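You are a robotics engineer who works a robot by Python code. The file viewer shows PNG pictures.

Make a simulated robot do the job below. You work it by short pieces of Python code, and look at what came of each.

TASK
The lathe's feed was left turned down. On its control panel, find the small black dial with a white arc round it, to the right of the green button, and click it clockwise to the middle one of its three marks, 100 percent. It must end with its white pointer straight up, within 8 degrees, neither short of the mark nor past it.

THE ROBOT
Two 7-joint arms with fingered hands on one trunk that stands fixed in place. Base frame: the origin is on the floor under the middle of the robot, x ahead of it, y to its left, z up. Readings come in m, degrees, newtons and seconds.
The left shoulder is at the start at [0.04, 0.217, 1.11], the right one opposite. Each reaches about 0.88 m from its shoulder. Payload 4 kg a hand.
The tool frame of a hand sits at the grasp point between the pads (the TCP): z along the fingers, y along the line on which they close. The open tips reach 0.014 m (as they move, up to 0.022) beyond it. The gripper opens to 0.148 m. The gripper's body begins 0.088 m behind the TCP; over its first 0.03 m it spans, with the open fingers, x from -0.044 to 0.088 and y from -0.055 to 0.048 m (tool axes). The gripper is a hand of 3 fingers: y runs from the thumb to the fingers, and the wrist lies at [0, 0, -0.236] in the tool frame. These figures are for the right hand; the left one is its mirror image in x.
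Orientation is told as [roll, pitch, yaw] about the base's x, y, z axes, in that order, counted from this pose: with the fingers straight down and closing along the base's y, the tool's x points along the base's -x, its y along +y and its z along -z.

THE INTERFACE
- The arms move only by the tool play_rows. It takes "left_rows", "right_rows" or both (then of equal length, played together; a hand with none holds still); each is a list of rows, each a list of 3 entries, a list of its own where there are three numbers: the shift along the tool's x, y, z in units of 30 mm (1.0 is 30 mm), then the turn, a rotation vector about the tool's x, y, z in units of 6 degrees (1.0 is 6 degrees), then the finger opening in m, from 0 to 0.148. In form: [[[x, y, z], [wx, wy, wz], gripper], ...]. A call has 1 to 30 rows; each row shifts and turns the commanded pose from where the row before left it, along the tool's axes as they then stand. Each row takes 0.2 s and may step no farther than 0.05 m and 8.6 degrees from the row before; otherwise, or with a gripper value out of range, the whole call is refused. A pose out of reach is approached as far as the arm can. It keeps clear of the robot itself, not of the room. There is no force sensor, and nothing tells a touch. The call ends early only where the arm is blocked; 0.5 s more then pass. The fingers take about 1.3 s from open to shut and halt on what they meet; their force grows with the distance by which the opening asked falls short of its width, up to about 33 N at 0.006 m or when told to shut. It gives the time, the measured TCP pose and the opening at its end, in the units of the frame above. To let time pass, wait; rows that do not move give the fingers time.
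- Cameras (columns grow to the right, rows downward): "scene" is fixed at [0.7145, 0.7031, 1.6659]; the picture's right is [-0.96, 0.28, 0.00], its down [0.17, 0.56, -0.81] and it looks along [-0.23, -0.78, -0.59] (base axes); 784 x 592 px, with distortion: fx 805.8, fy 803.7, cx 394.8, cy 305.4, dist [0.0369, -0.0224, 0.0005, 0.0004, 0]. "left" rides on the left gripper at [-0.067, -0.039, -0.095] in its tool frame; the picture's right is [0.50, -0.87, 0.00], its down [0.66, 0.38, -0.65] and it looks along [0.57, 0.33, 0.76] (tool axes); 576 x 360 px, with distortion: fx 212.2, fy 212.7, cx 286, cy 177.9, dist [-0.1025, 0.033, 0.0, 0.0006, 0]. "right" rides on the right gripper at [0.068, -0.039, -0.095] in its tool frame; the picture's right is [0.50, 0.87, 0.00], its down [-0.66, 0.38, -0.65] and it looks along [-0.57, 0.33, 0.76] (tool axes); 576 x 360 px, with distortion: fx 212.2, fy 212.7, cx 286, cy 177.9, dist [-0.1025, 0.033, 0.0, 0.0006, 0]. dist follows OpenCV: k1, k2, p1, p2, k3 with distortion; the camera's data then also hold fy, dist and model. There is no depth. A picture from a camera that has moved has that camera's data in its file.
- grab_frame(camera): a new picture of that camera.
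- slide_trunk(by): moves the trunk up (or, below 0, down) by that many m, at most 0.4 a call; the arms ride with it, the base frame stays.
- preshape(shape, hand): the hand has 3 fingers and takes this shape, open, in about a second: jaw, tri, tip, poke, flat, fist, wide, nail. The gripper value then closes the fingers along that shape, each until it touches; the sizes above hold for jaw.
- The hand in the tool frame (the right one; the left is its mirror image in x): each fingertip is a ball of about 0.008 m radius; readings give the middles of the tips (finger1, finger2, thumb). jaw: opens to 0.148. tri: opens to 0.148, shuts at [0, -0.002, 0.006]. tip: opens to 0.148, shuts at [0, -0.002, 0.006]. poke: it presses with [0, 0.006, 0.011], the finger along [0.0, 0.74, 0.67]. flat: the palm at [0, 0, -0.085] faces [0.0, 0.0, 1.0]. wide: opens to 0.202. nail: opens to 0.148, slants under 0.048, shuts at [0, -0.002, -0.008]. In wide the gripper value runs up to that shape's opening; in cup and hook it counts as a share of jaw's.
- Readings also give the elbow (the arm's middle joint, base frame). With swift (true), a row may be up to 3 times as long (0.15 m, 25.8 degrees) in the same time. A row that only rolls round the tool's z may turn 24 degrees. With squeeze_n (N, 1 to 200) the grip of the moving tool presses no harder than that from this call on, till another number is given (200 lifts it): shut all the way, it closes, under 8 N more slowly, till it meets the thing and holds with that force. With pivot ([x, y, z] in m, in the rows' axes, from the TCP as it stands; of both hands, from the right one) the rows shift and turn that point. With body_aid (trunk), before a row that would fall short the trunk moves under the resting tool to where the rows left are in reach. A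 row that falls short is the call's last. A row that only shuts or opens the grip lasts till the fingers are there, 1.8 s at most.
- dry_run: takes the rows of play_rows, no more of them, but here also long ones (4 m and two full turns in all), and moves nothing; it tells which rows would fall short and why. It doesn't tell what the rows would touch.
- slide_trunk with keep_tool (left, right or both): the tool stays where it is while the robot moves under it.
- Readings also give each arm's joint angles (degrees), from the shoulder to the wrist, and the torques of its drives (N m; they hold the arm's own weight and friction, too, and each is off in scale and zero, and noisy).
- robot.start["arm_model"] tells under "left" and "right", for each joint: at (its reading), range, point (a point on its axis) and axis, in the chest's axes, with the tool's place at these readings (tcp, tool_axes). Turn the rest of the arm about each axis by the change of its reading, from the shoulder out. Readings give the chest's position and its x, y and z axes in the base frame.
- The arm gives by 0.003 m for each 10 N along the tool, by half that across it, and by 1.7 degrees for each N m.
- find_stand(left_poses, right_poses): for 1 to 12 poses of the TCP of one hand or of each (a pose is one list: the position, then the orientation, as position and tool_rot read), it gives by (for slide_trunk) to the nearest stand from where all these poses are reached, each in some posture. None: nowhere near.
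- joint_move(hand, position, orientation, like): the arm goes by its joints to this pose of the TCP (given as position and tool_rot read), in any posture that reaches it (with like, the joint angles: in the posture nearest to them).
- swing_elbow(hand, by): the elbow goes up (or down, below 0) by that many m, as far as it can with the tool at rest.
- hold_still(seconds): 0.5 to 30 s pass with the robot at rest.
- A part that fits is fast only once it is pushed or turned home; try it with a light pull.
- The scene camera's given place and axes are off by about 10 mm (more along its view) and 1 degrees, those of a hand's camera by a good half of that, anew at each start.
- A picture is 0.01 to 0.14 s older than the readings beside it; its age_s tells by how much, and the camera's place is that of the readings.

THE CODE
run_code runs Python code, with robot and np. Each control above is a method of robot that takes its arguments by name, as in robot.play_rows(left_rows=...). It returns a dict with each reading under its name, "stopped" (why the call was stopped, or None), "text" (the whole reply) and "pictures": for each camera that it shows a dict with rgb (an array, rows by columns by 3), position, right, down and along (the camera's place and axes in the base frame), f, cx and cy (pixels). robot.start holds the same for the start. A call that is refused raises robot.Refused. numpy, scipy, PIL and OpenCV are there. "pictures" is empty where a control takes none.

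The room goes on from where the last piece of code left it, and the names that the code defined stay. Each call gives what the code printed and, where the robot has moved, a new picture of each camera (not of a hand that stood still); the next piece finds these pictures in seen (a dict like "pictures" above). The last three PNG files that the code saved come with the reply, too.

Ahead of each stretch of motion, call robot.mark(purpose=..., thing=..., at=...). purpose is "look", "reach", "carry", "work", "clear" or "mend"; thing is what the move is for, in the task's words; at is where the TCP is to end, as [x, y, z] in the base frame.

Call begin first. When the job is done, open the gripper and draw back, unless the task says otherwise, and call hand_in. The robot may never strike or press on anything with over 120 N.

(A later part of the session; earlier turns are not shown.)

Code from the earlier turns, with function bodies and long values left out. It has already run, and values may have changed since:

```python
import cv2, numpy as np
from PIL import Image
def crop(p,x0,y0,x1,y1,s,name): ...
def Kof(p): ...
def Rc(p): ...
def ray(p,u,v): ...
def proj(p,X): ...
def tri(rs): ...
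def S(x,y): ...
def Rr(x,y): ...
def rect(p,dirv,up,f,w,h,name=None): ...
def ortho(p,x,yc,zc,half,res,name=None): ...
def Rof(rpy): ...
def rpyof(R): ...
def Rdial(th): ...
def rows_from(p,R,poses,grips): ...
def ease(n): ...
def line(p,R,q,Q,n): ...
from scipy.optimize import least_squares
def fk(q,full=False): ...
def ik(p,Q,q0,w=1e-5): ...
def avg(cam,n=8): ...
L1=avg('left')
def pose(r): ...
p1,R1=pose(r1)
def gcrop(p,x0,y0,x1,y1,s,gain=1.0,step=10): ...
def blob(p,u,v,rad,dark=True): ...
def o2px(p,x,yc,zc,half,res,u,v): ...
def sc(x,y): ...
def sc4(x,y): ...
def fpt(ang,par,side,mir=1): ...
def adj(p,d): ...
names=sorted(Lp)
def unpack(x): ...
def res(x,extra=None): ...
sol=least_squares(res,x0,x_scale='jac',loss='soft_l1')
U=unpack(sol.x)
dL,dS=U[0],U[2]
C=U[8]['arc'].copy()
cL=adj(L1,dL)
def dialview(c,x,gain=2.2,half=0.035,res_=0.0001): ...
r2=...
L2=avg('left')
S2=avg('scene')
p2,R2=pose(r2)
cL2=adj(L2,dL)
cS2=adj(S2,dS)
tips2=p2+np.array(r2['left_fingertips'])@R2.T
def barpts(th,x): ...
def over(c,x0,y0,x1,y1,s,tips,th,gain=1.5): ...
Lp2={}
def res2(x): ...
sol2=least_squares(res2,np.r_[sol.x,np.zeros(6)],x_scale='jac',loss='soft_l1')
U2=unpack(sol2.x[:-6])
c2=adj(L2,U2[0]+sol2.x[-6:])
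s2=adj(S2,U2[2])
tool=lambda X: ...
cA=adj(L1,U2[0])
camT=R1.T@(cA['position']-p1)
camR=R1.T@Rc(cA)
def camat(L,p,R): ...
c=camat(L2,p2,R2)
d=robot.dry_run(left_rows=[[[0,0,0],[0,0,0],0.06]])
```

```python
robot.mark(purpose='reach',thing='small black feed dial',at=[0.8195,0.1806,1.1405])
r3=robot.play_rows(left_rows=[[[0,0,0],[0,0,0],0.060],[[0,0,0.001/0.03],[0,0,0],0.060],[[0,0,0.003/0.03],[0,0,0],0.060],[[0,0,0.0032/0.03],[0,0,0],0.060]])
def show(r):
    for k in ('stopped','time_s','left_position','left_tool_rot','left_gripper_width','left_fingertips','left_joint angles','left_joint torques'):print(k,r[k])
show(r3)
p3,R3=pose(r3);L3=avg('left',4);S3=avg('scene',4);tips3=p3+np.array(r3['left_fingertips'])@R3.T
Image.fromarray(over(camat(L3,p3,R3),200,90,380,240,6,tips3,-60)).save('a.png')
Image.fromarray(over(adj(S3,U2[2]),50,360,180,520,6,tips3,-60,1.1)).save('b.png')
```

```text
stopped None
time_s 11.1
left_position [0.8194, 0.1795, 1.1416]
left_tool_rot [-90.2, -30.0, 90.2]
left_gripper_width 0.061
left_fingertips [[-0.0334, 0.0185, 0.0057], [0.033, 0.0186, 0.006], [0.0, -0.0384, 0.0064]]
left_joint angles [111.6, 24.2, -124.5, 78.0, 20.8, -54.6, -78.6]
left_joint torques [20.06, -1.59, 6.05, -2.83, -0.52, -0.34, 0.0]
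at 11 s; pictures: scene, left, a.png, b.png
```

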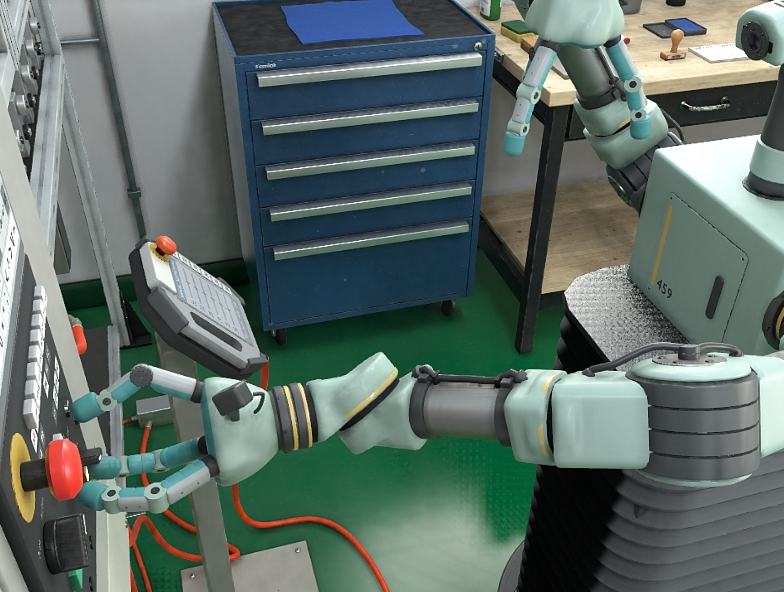

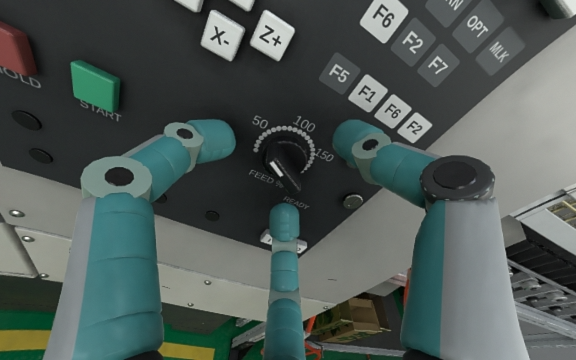

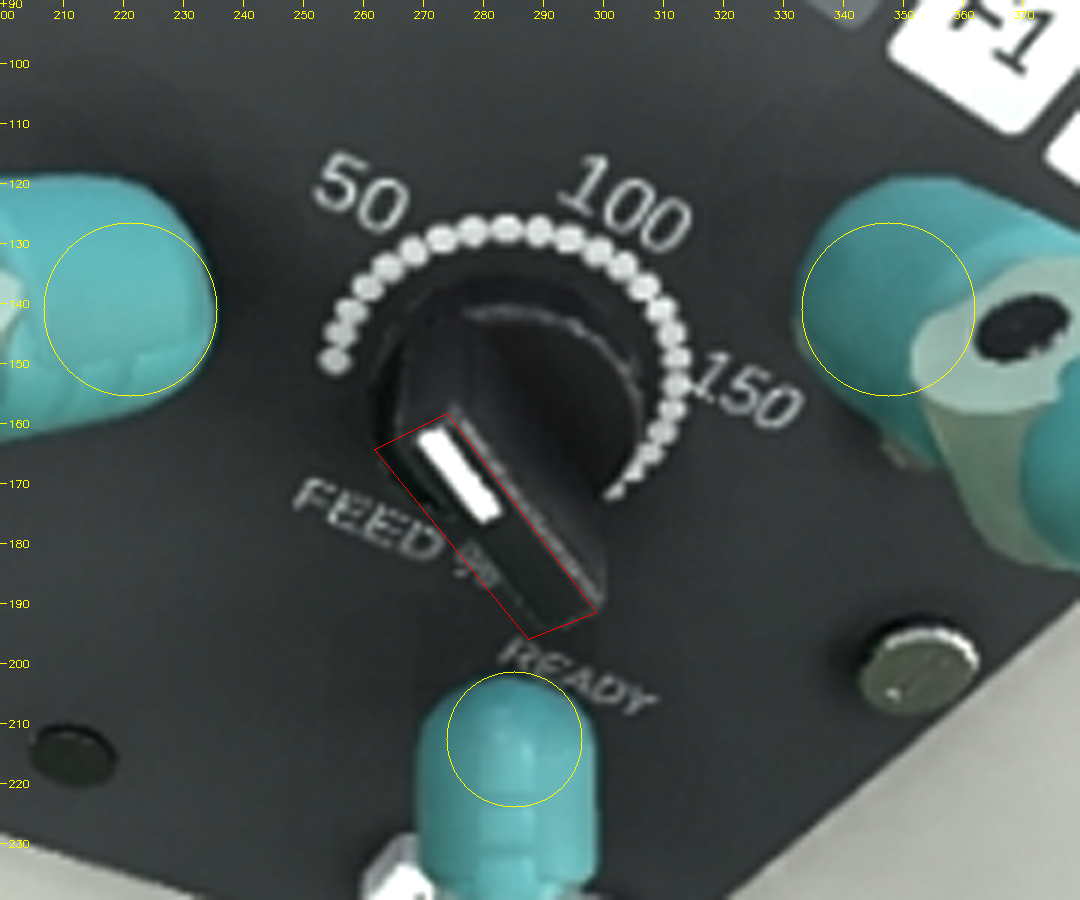

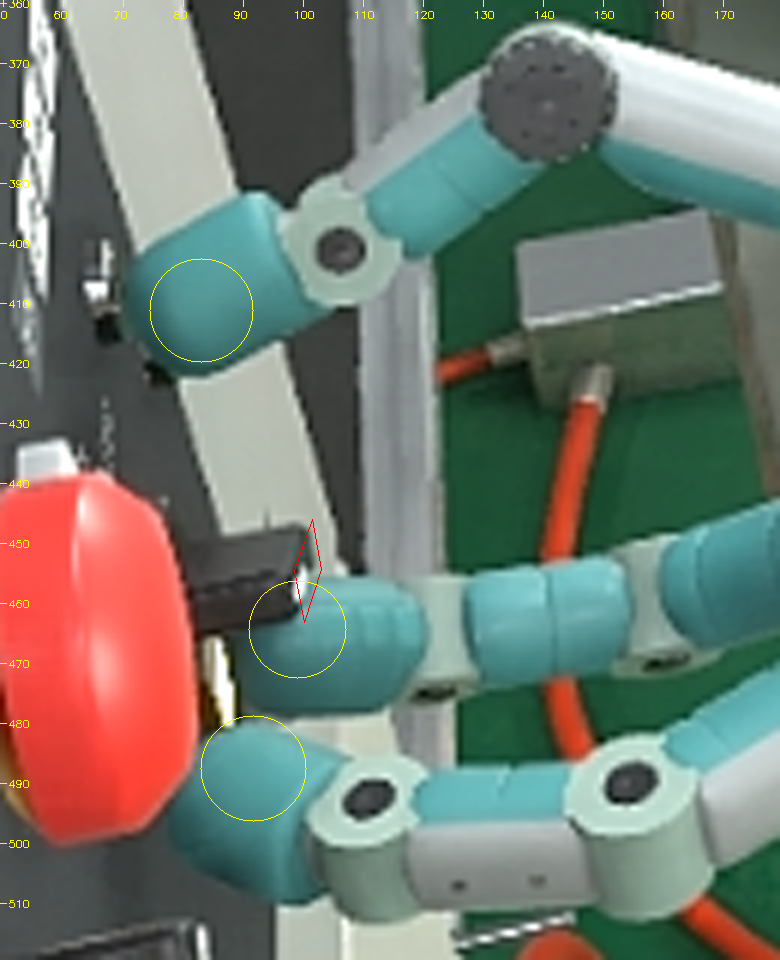

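```python
robot.mark(purpose='reach',thing='small black feed dial',at=[0.8195,0.1803,1.1408])
r4=robot.play_rows(left_rows=[[[0,0,0],[0,0,0],0.0]],squeeze_n=15)
show(r4)
p4,R4=pose(r4);L4=avg('left',4);S4=avg('scene',4);tips4=p4+np.array(r4['left_fingertips'])@R4.T
Image.fromarray(over(camat(L4,p4,R4),200,90,380,240,6,tips4,-60)).save('a.png')
Image.fromarray(over(adj(S4,U2[2]),50,360,180,520,6,tips4,-60,1.1)).save('b.png')
```

```text
stopped None
time_s 14.7
left_position [0.8182, 0.1811, 1.1408]
left_tool_rot [-90.2, -30.0, 90.2]
left_gripper_width 0.0113
left_fingertips [[-0.0086, 0.0074, 0.0034], [0.0085, 0.0092, 0.0036], [-0.0001, -0.0097, 0.0049]]
left_joint angles [111.6, 24.2, -124.5, 78.0, 20.8, -54.6, -78.6]
left_joint torques [23.82, -2.72, 7.85, -3.23, -1.12, -0.54, 0.06]
at 15 s; pictures: scene, left, a.png, b.png
```

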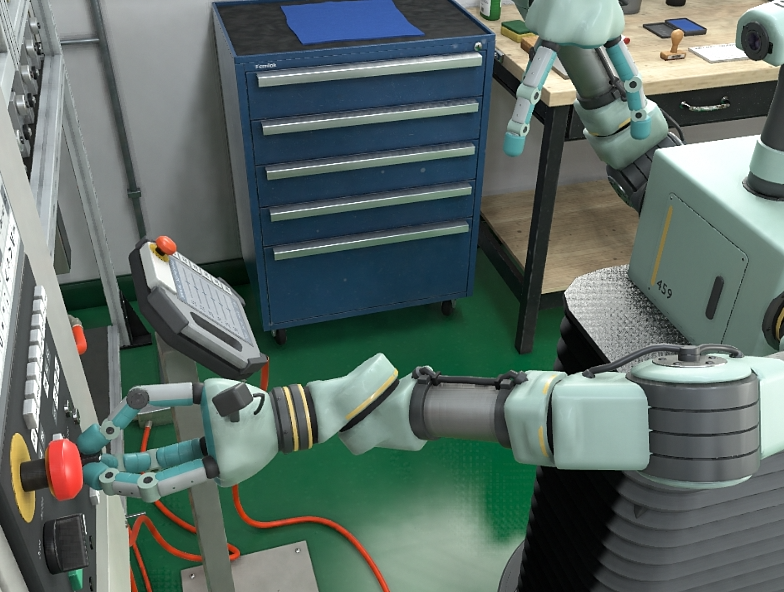

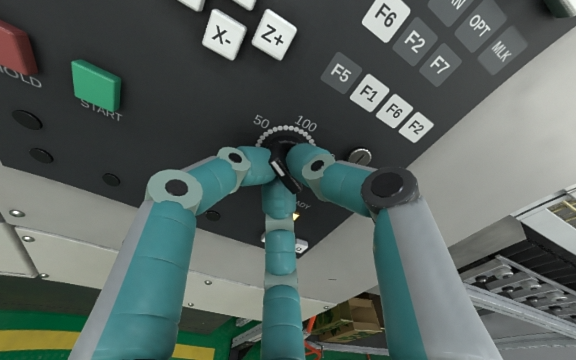

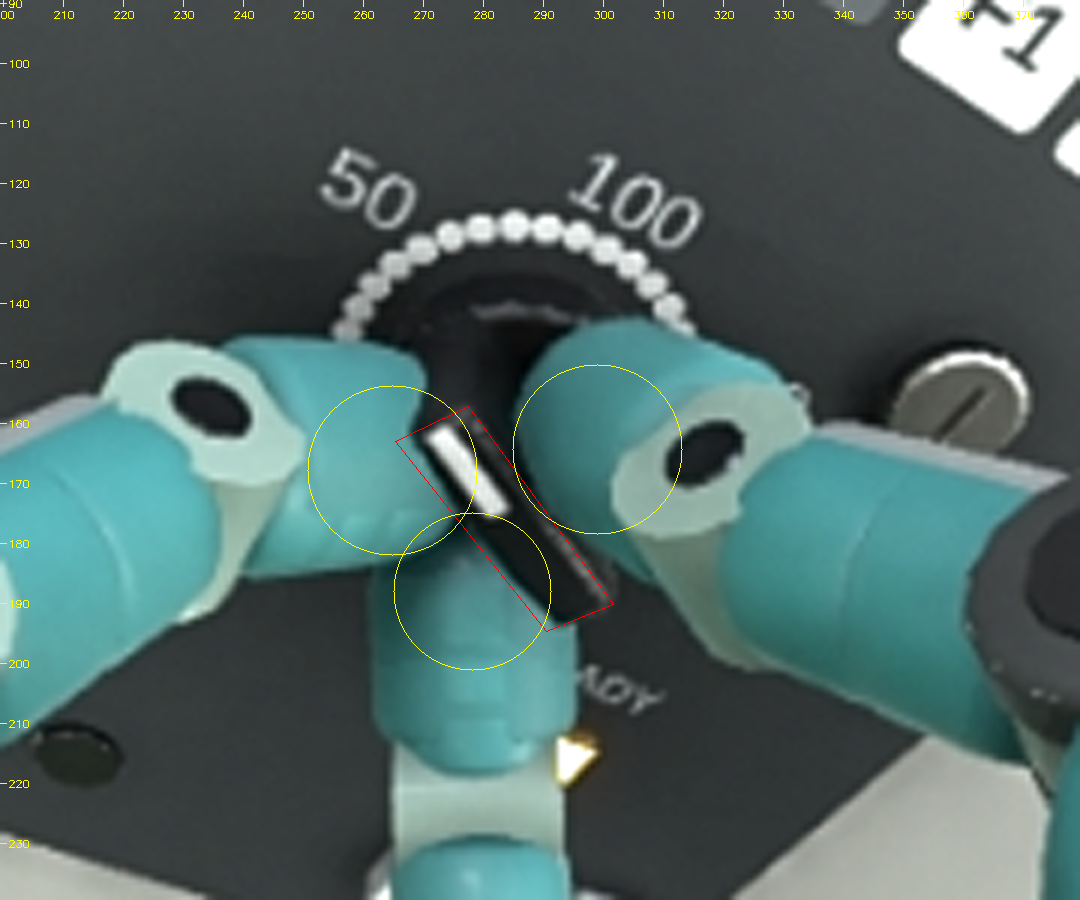

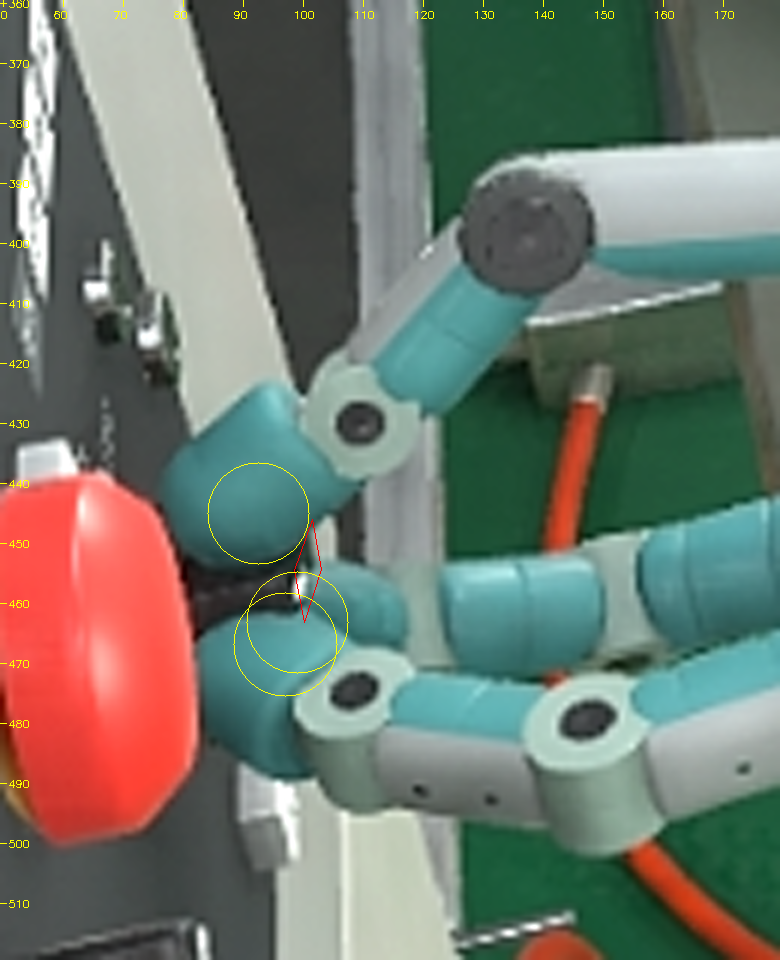

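```python
robot.mark(purpose='work',thing='small black feed dial',at=[0.8190,0.1805,1.1408])
r5=robot.play_rows(left_rows=[[[0,0,0],[0,0,a/6],0.0] for a in (4,7,9,10,10,9,7,4)])
show(r5)
p5,R5=pose(r5);L5=avg('left',4);tips5=p5+np.array(r5['left_fingertips'])@R5.T
def ptr_angle(c,xtop=0.818):
    im=ortho(c,xtop,C[1],C[2],0.018,0.0001).astype(float);g=im.min(2)
    n,lab,stt,cen=cv2.connectedComponentsWithStats((g>0.6*g.max()).astype(np.uint8));out=[]
    for k in range(1,n):
        if stt[k,4]<800: continue
        yy,xx=np.nonzero(lab==k);w,v=np.linalg.eigh(np.cov(xx,yy));d=v[:,1]*(-1 if v[1,1]>0 else 1)
        out.append((round(float(np.degrees(np.arctan2(d[0],-d[1]))),1),((cen[k]-180)*0.1).round(1).tolist(),int(stt[k,4]),round(float(np.sqrt(w[1]/w[0])),1)))
    return out
print('before',ptr_angle(camat(L4,p4,R4)));c5=camat(L5,p5,R5);print('now',ptr_angle(c5))
Image.fromarray(np.hstack([dialview(c5,0.843,1.4),dialview(c5,0.818,1.4)])).save('a.png')
```

```text
stopped None
time_s 16.8
left_position [0.8191, 0.1818, 1.1421]
left_tool_rot [146.4, -89.7, -146.3]
left_gripper_width 0.0108
left_fingertips [[-0.0069, 0.0079, 0.0044], [0.0081, 0.0069, 0.0044], [-0.0001, -0.0097, 0.0049]]
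left_joint angles [112.9, 23.5, -127.0, 78.0, 20.8, -54.2, -136.7]
left_joint torques [23.33, -3.69, 7.13, -2.35, -1.06, -0.36, 0.03]
before [(-59.2, [-6.4, -3.7], 2175, 5.1)]
now [(-0.8, [-0.0, -8.8], 2080, 5.1)]
at 17 s; pictures: scene, left, a.png
```

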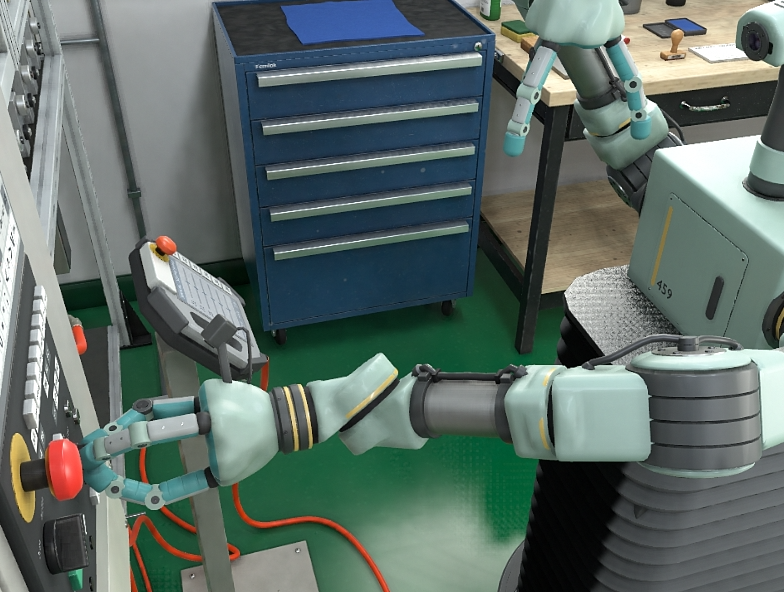

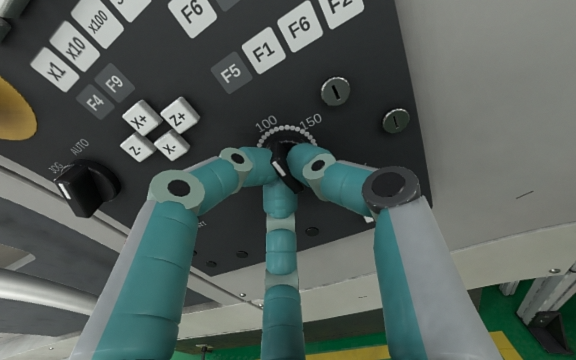

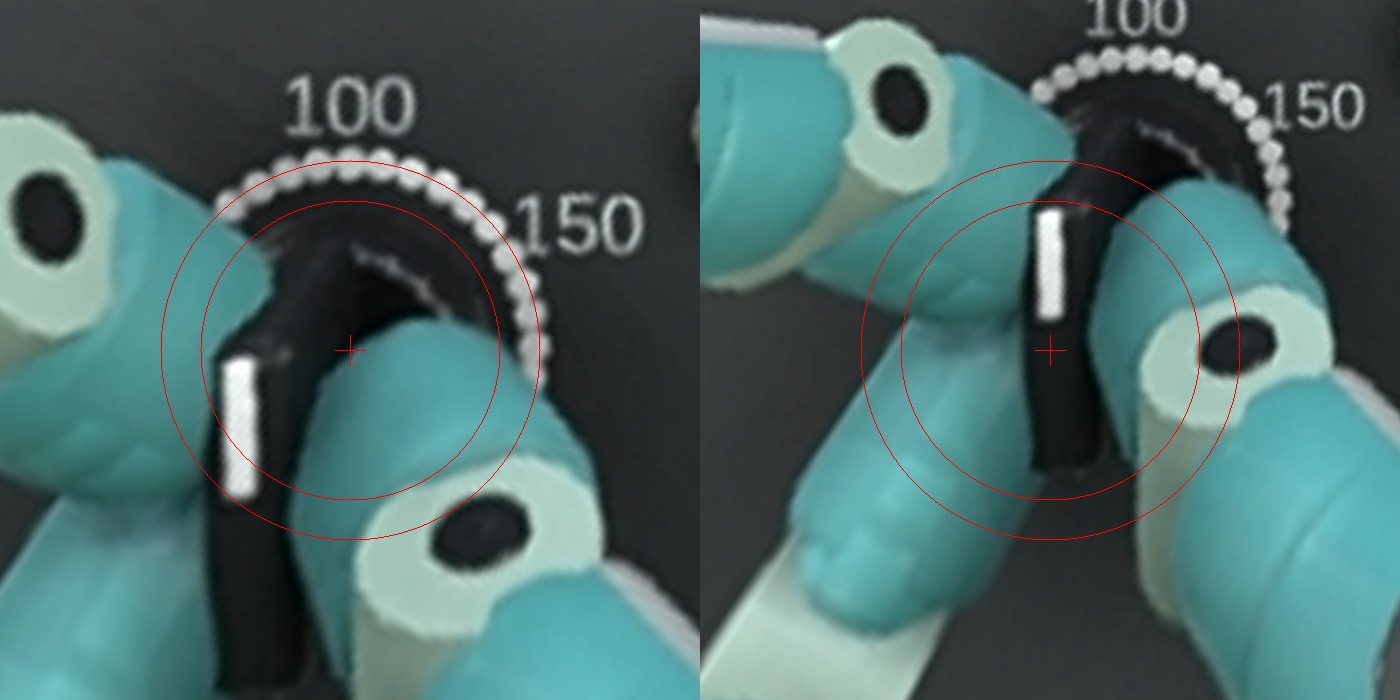

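```python
back=[0.004,0.012,0.022,0.028,0.028,0.022,0.010,0.004];gr=[0.06,0.06,0.07,0.095,0.12,0.148,0.148,0.148]
rows=[[[0,0,0],[0,0,0],0.06]]+[[[0,0,-b/0.03],[0,0,0],g] for b,g in zip(back,gr)]
d=robot.dry_run(left_rows=rows);print(d['text'])
assert d['text'].startswith('every row')
robot.mark(purpose='clear',thing='small black feed dial',at=[0.689,0.181,1.141])
r6=robot.play_rows(left_rows=rows);show(r6)
p6,R6=pose(r6);L6=avg('left',8);c6=camat(L6,p6,R6)
print(ptr_angle(c6))
Image.fromarray(np.hstack([dialview(c6,0.843,1.6),dialview(c6,0.818,1.6)])).save('a.png')
ortho(c6,0.843,0.22,1.18,0.16,0.0004,'b.png');
```

```text
every row is in reach
left fingertips at the last pose, as now bent (base frame): [[0.693, 0.189, 1.148], [0.693, 0.188, 1.133], [0.694, 0.171, 1.141]]
stopped None
time_s 21.1
left_position [0.6887, 0.1822, 1.14]
left_tool_rot [162.7, -89.8, -162.7]
left_gripper_width 0.1481
left_fingertips [[-0.0712, 0.0407, 0.0064], [0.0709, 0.0399, 0.0058], [-0.0005, -0.0822, 0.0058]]
left_joint angles [118.7, 35.3, -124.5, 113.1, 29.8, -82.3, -130.9]
left_joint torques [16.65, -2.0, 6.74, -2.04, -0.65, -0.55, 0.08]
[(15.6, [-12.8, -11.4], 2032, 6.2), (-25.2, [16.3, -14.8], 984, 4.7), (-0.9, [-1.7, -8.9], 2248, 4.5)]
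at 21 s; pictures: scene, left, a.png, b.png
```

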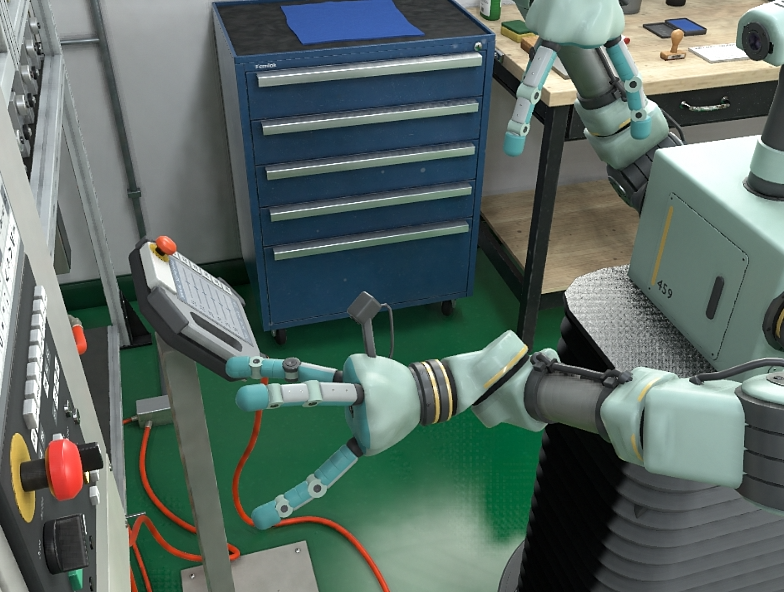

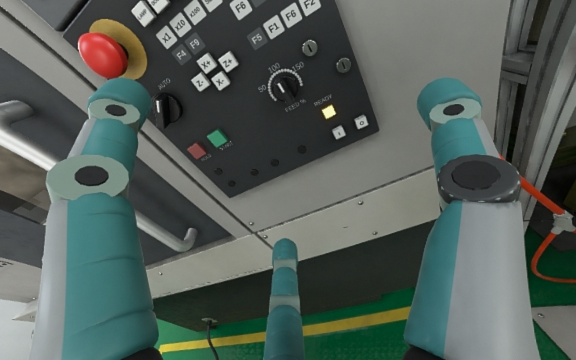

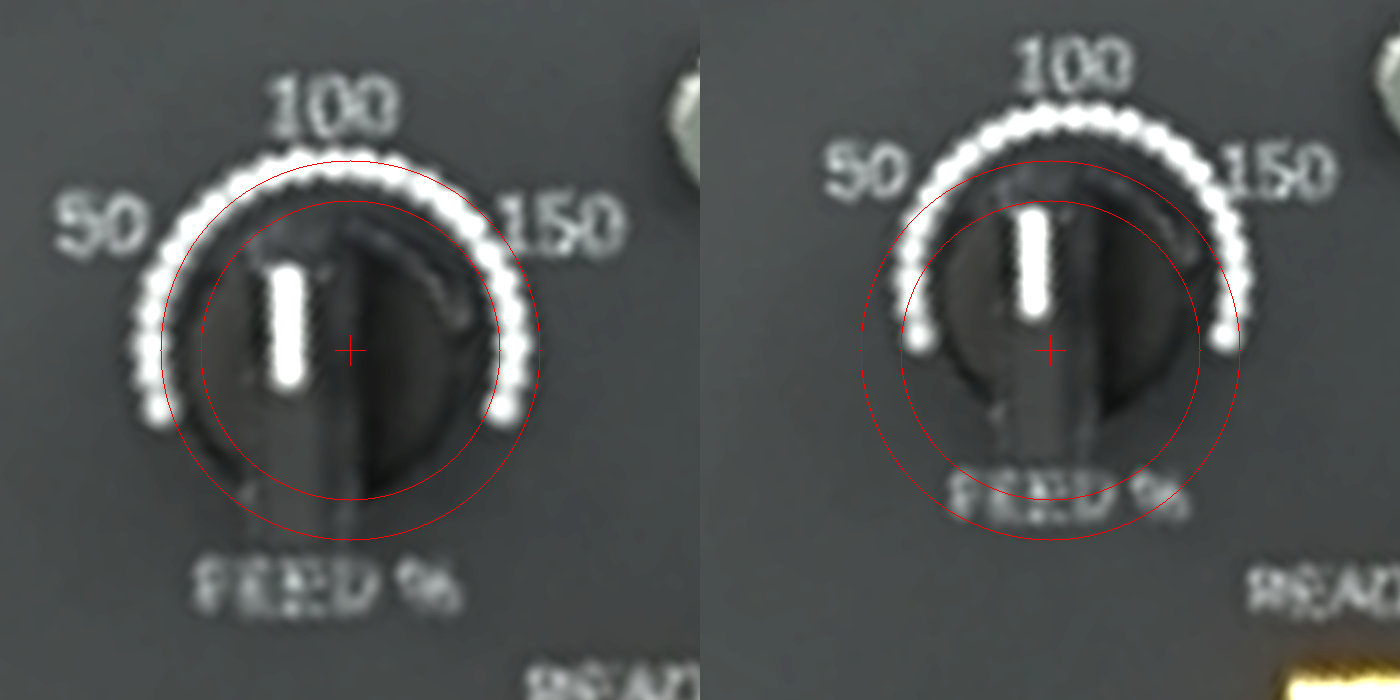

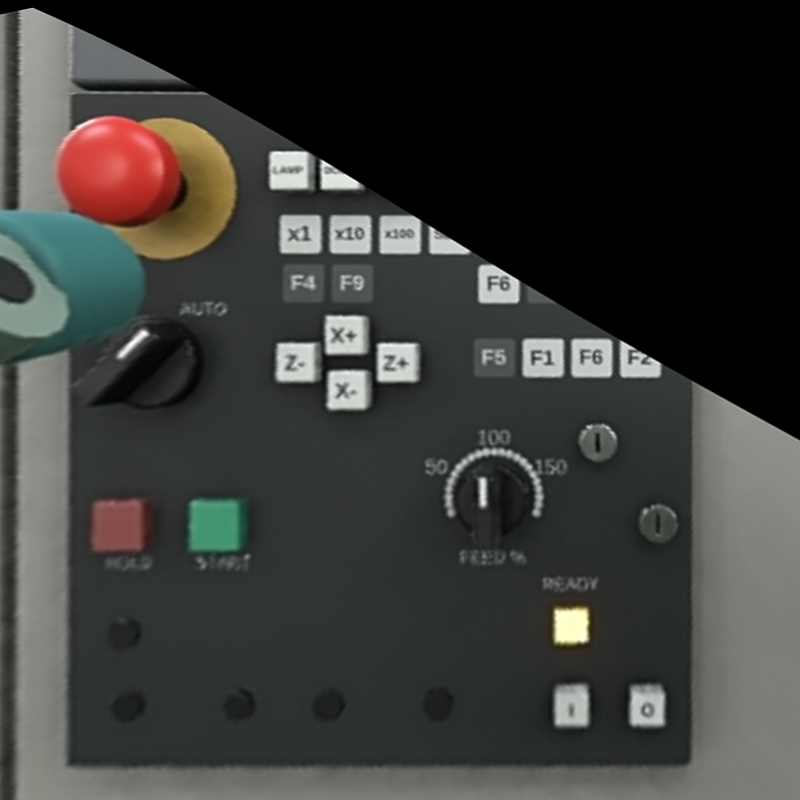

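Request:
hand_in()

```text
Handed in.
```

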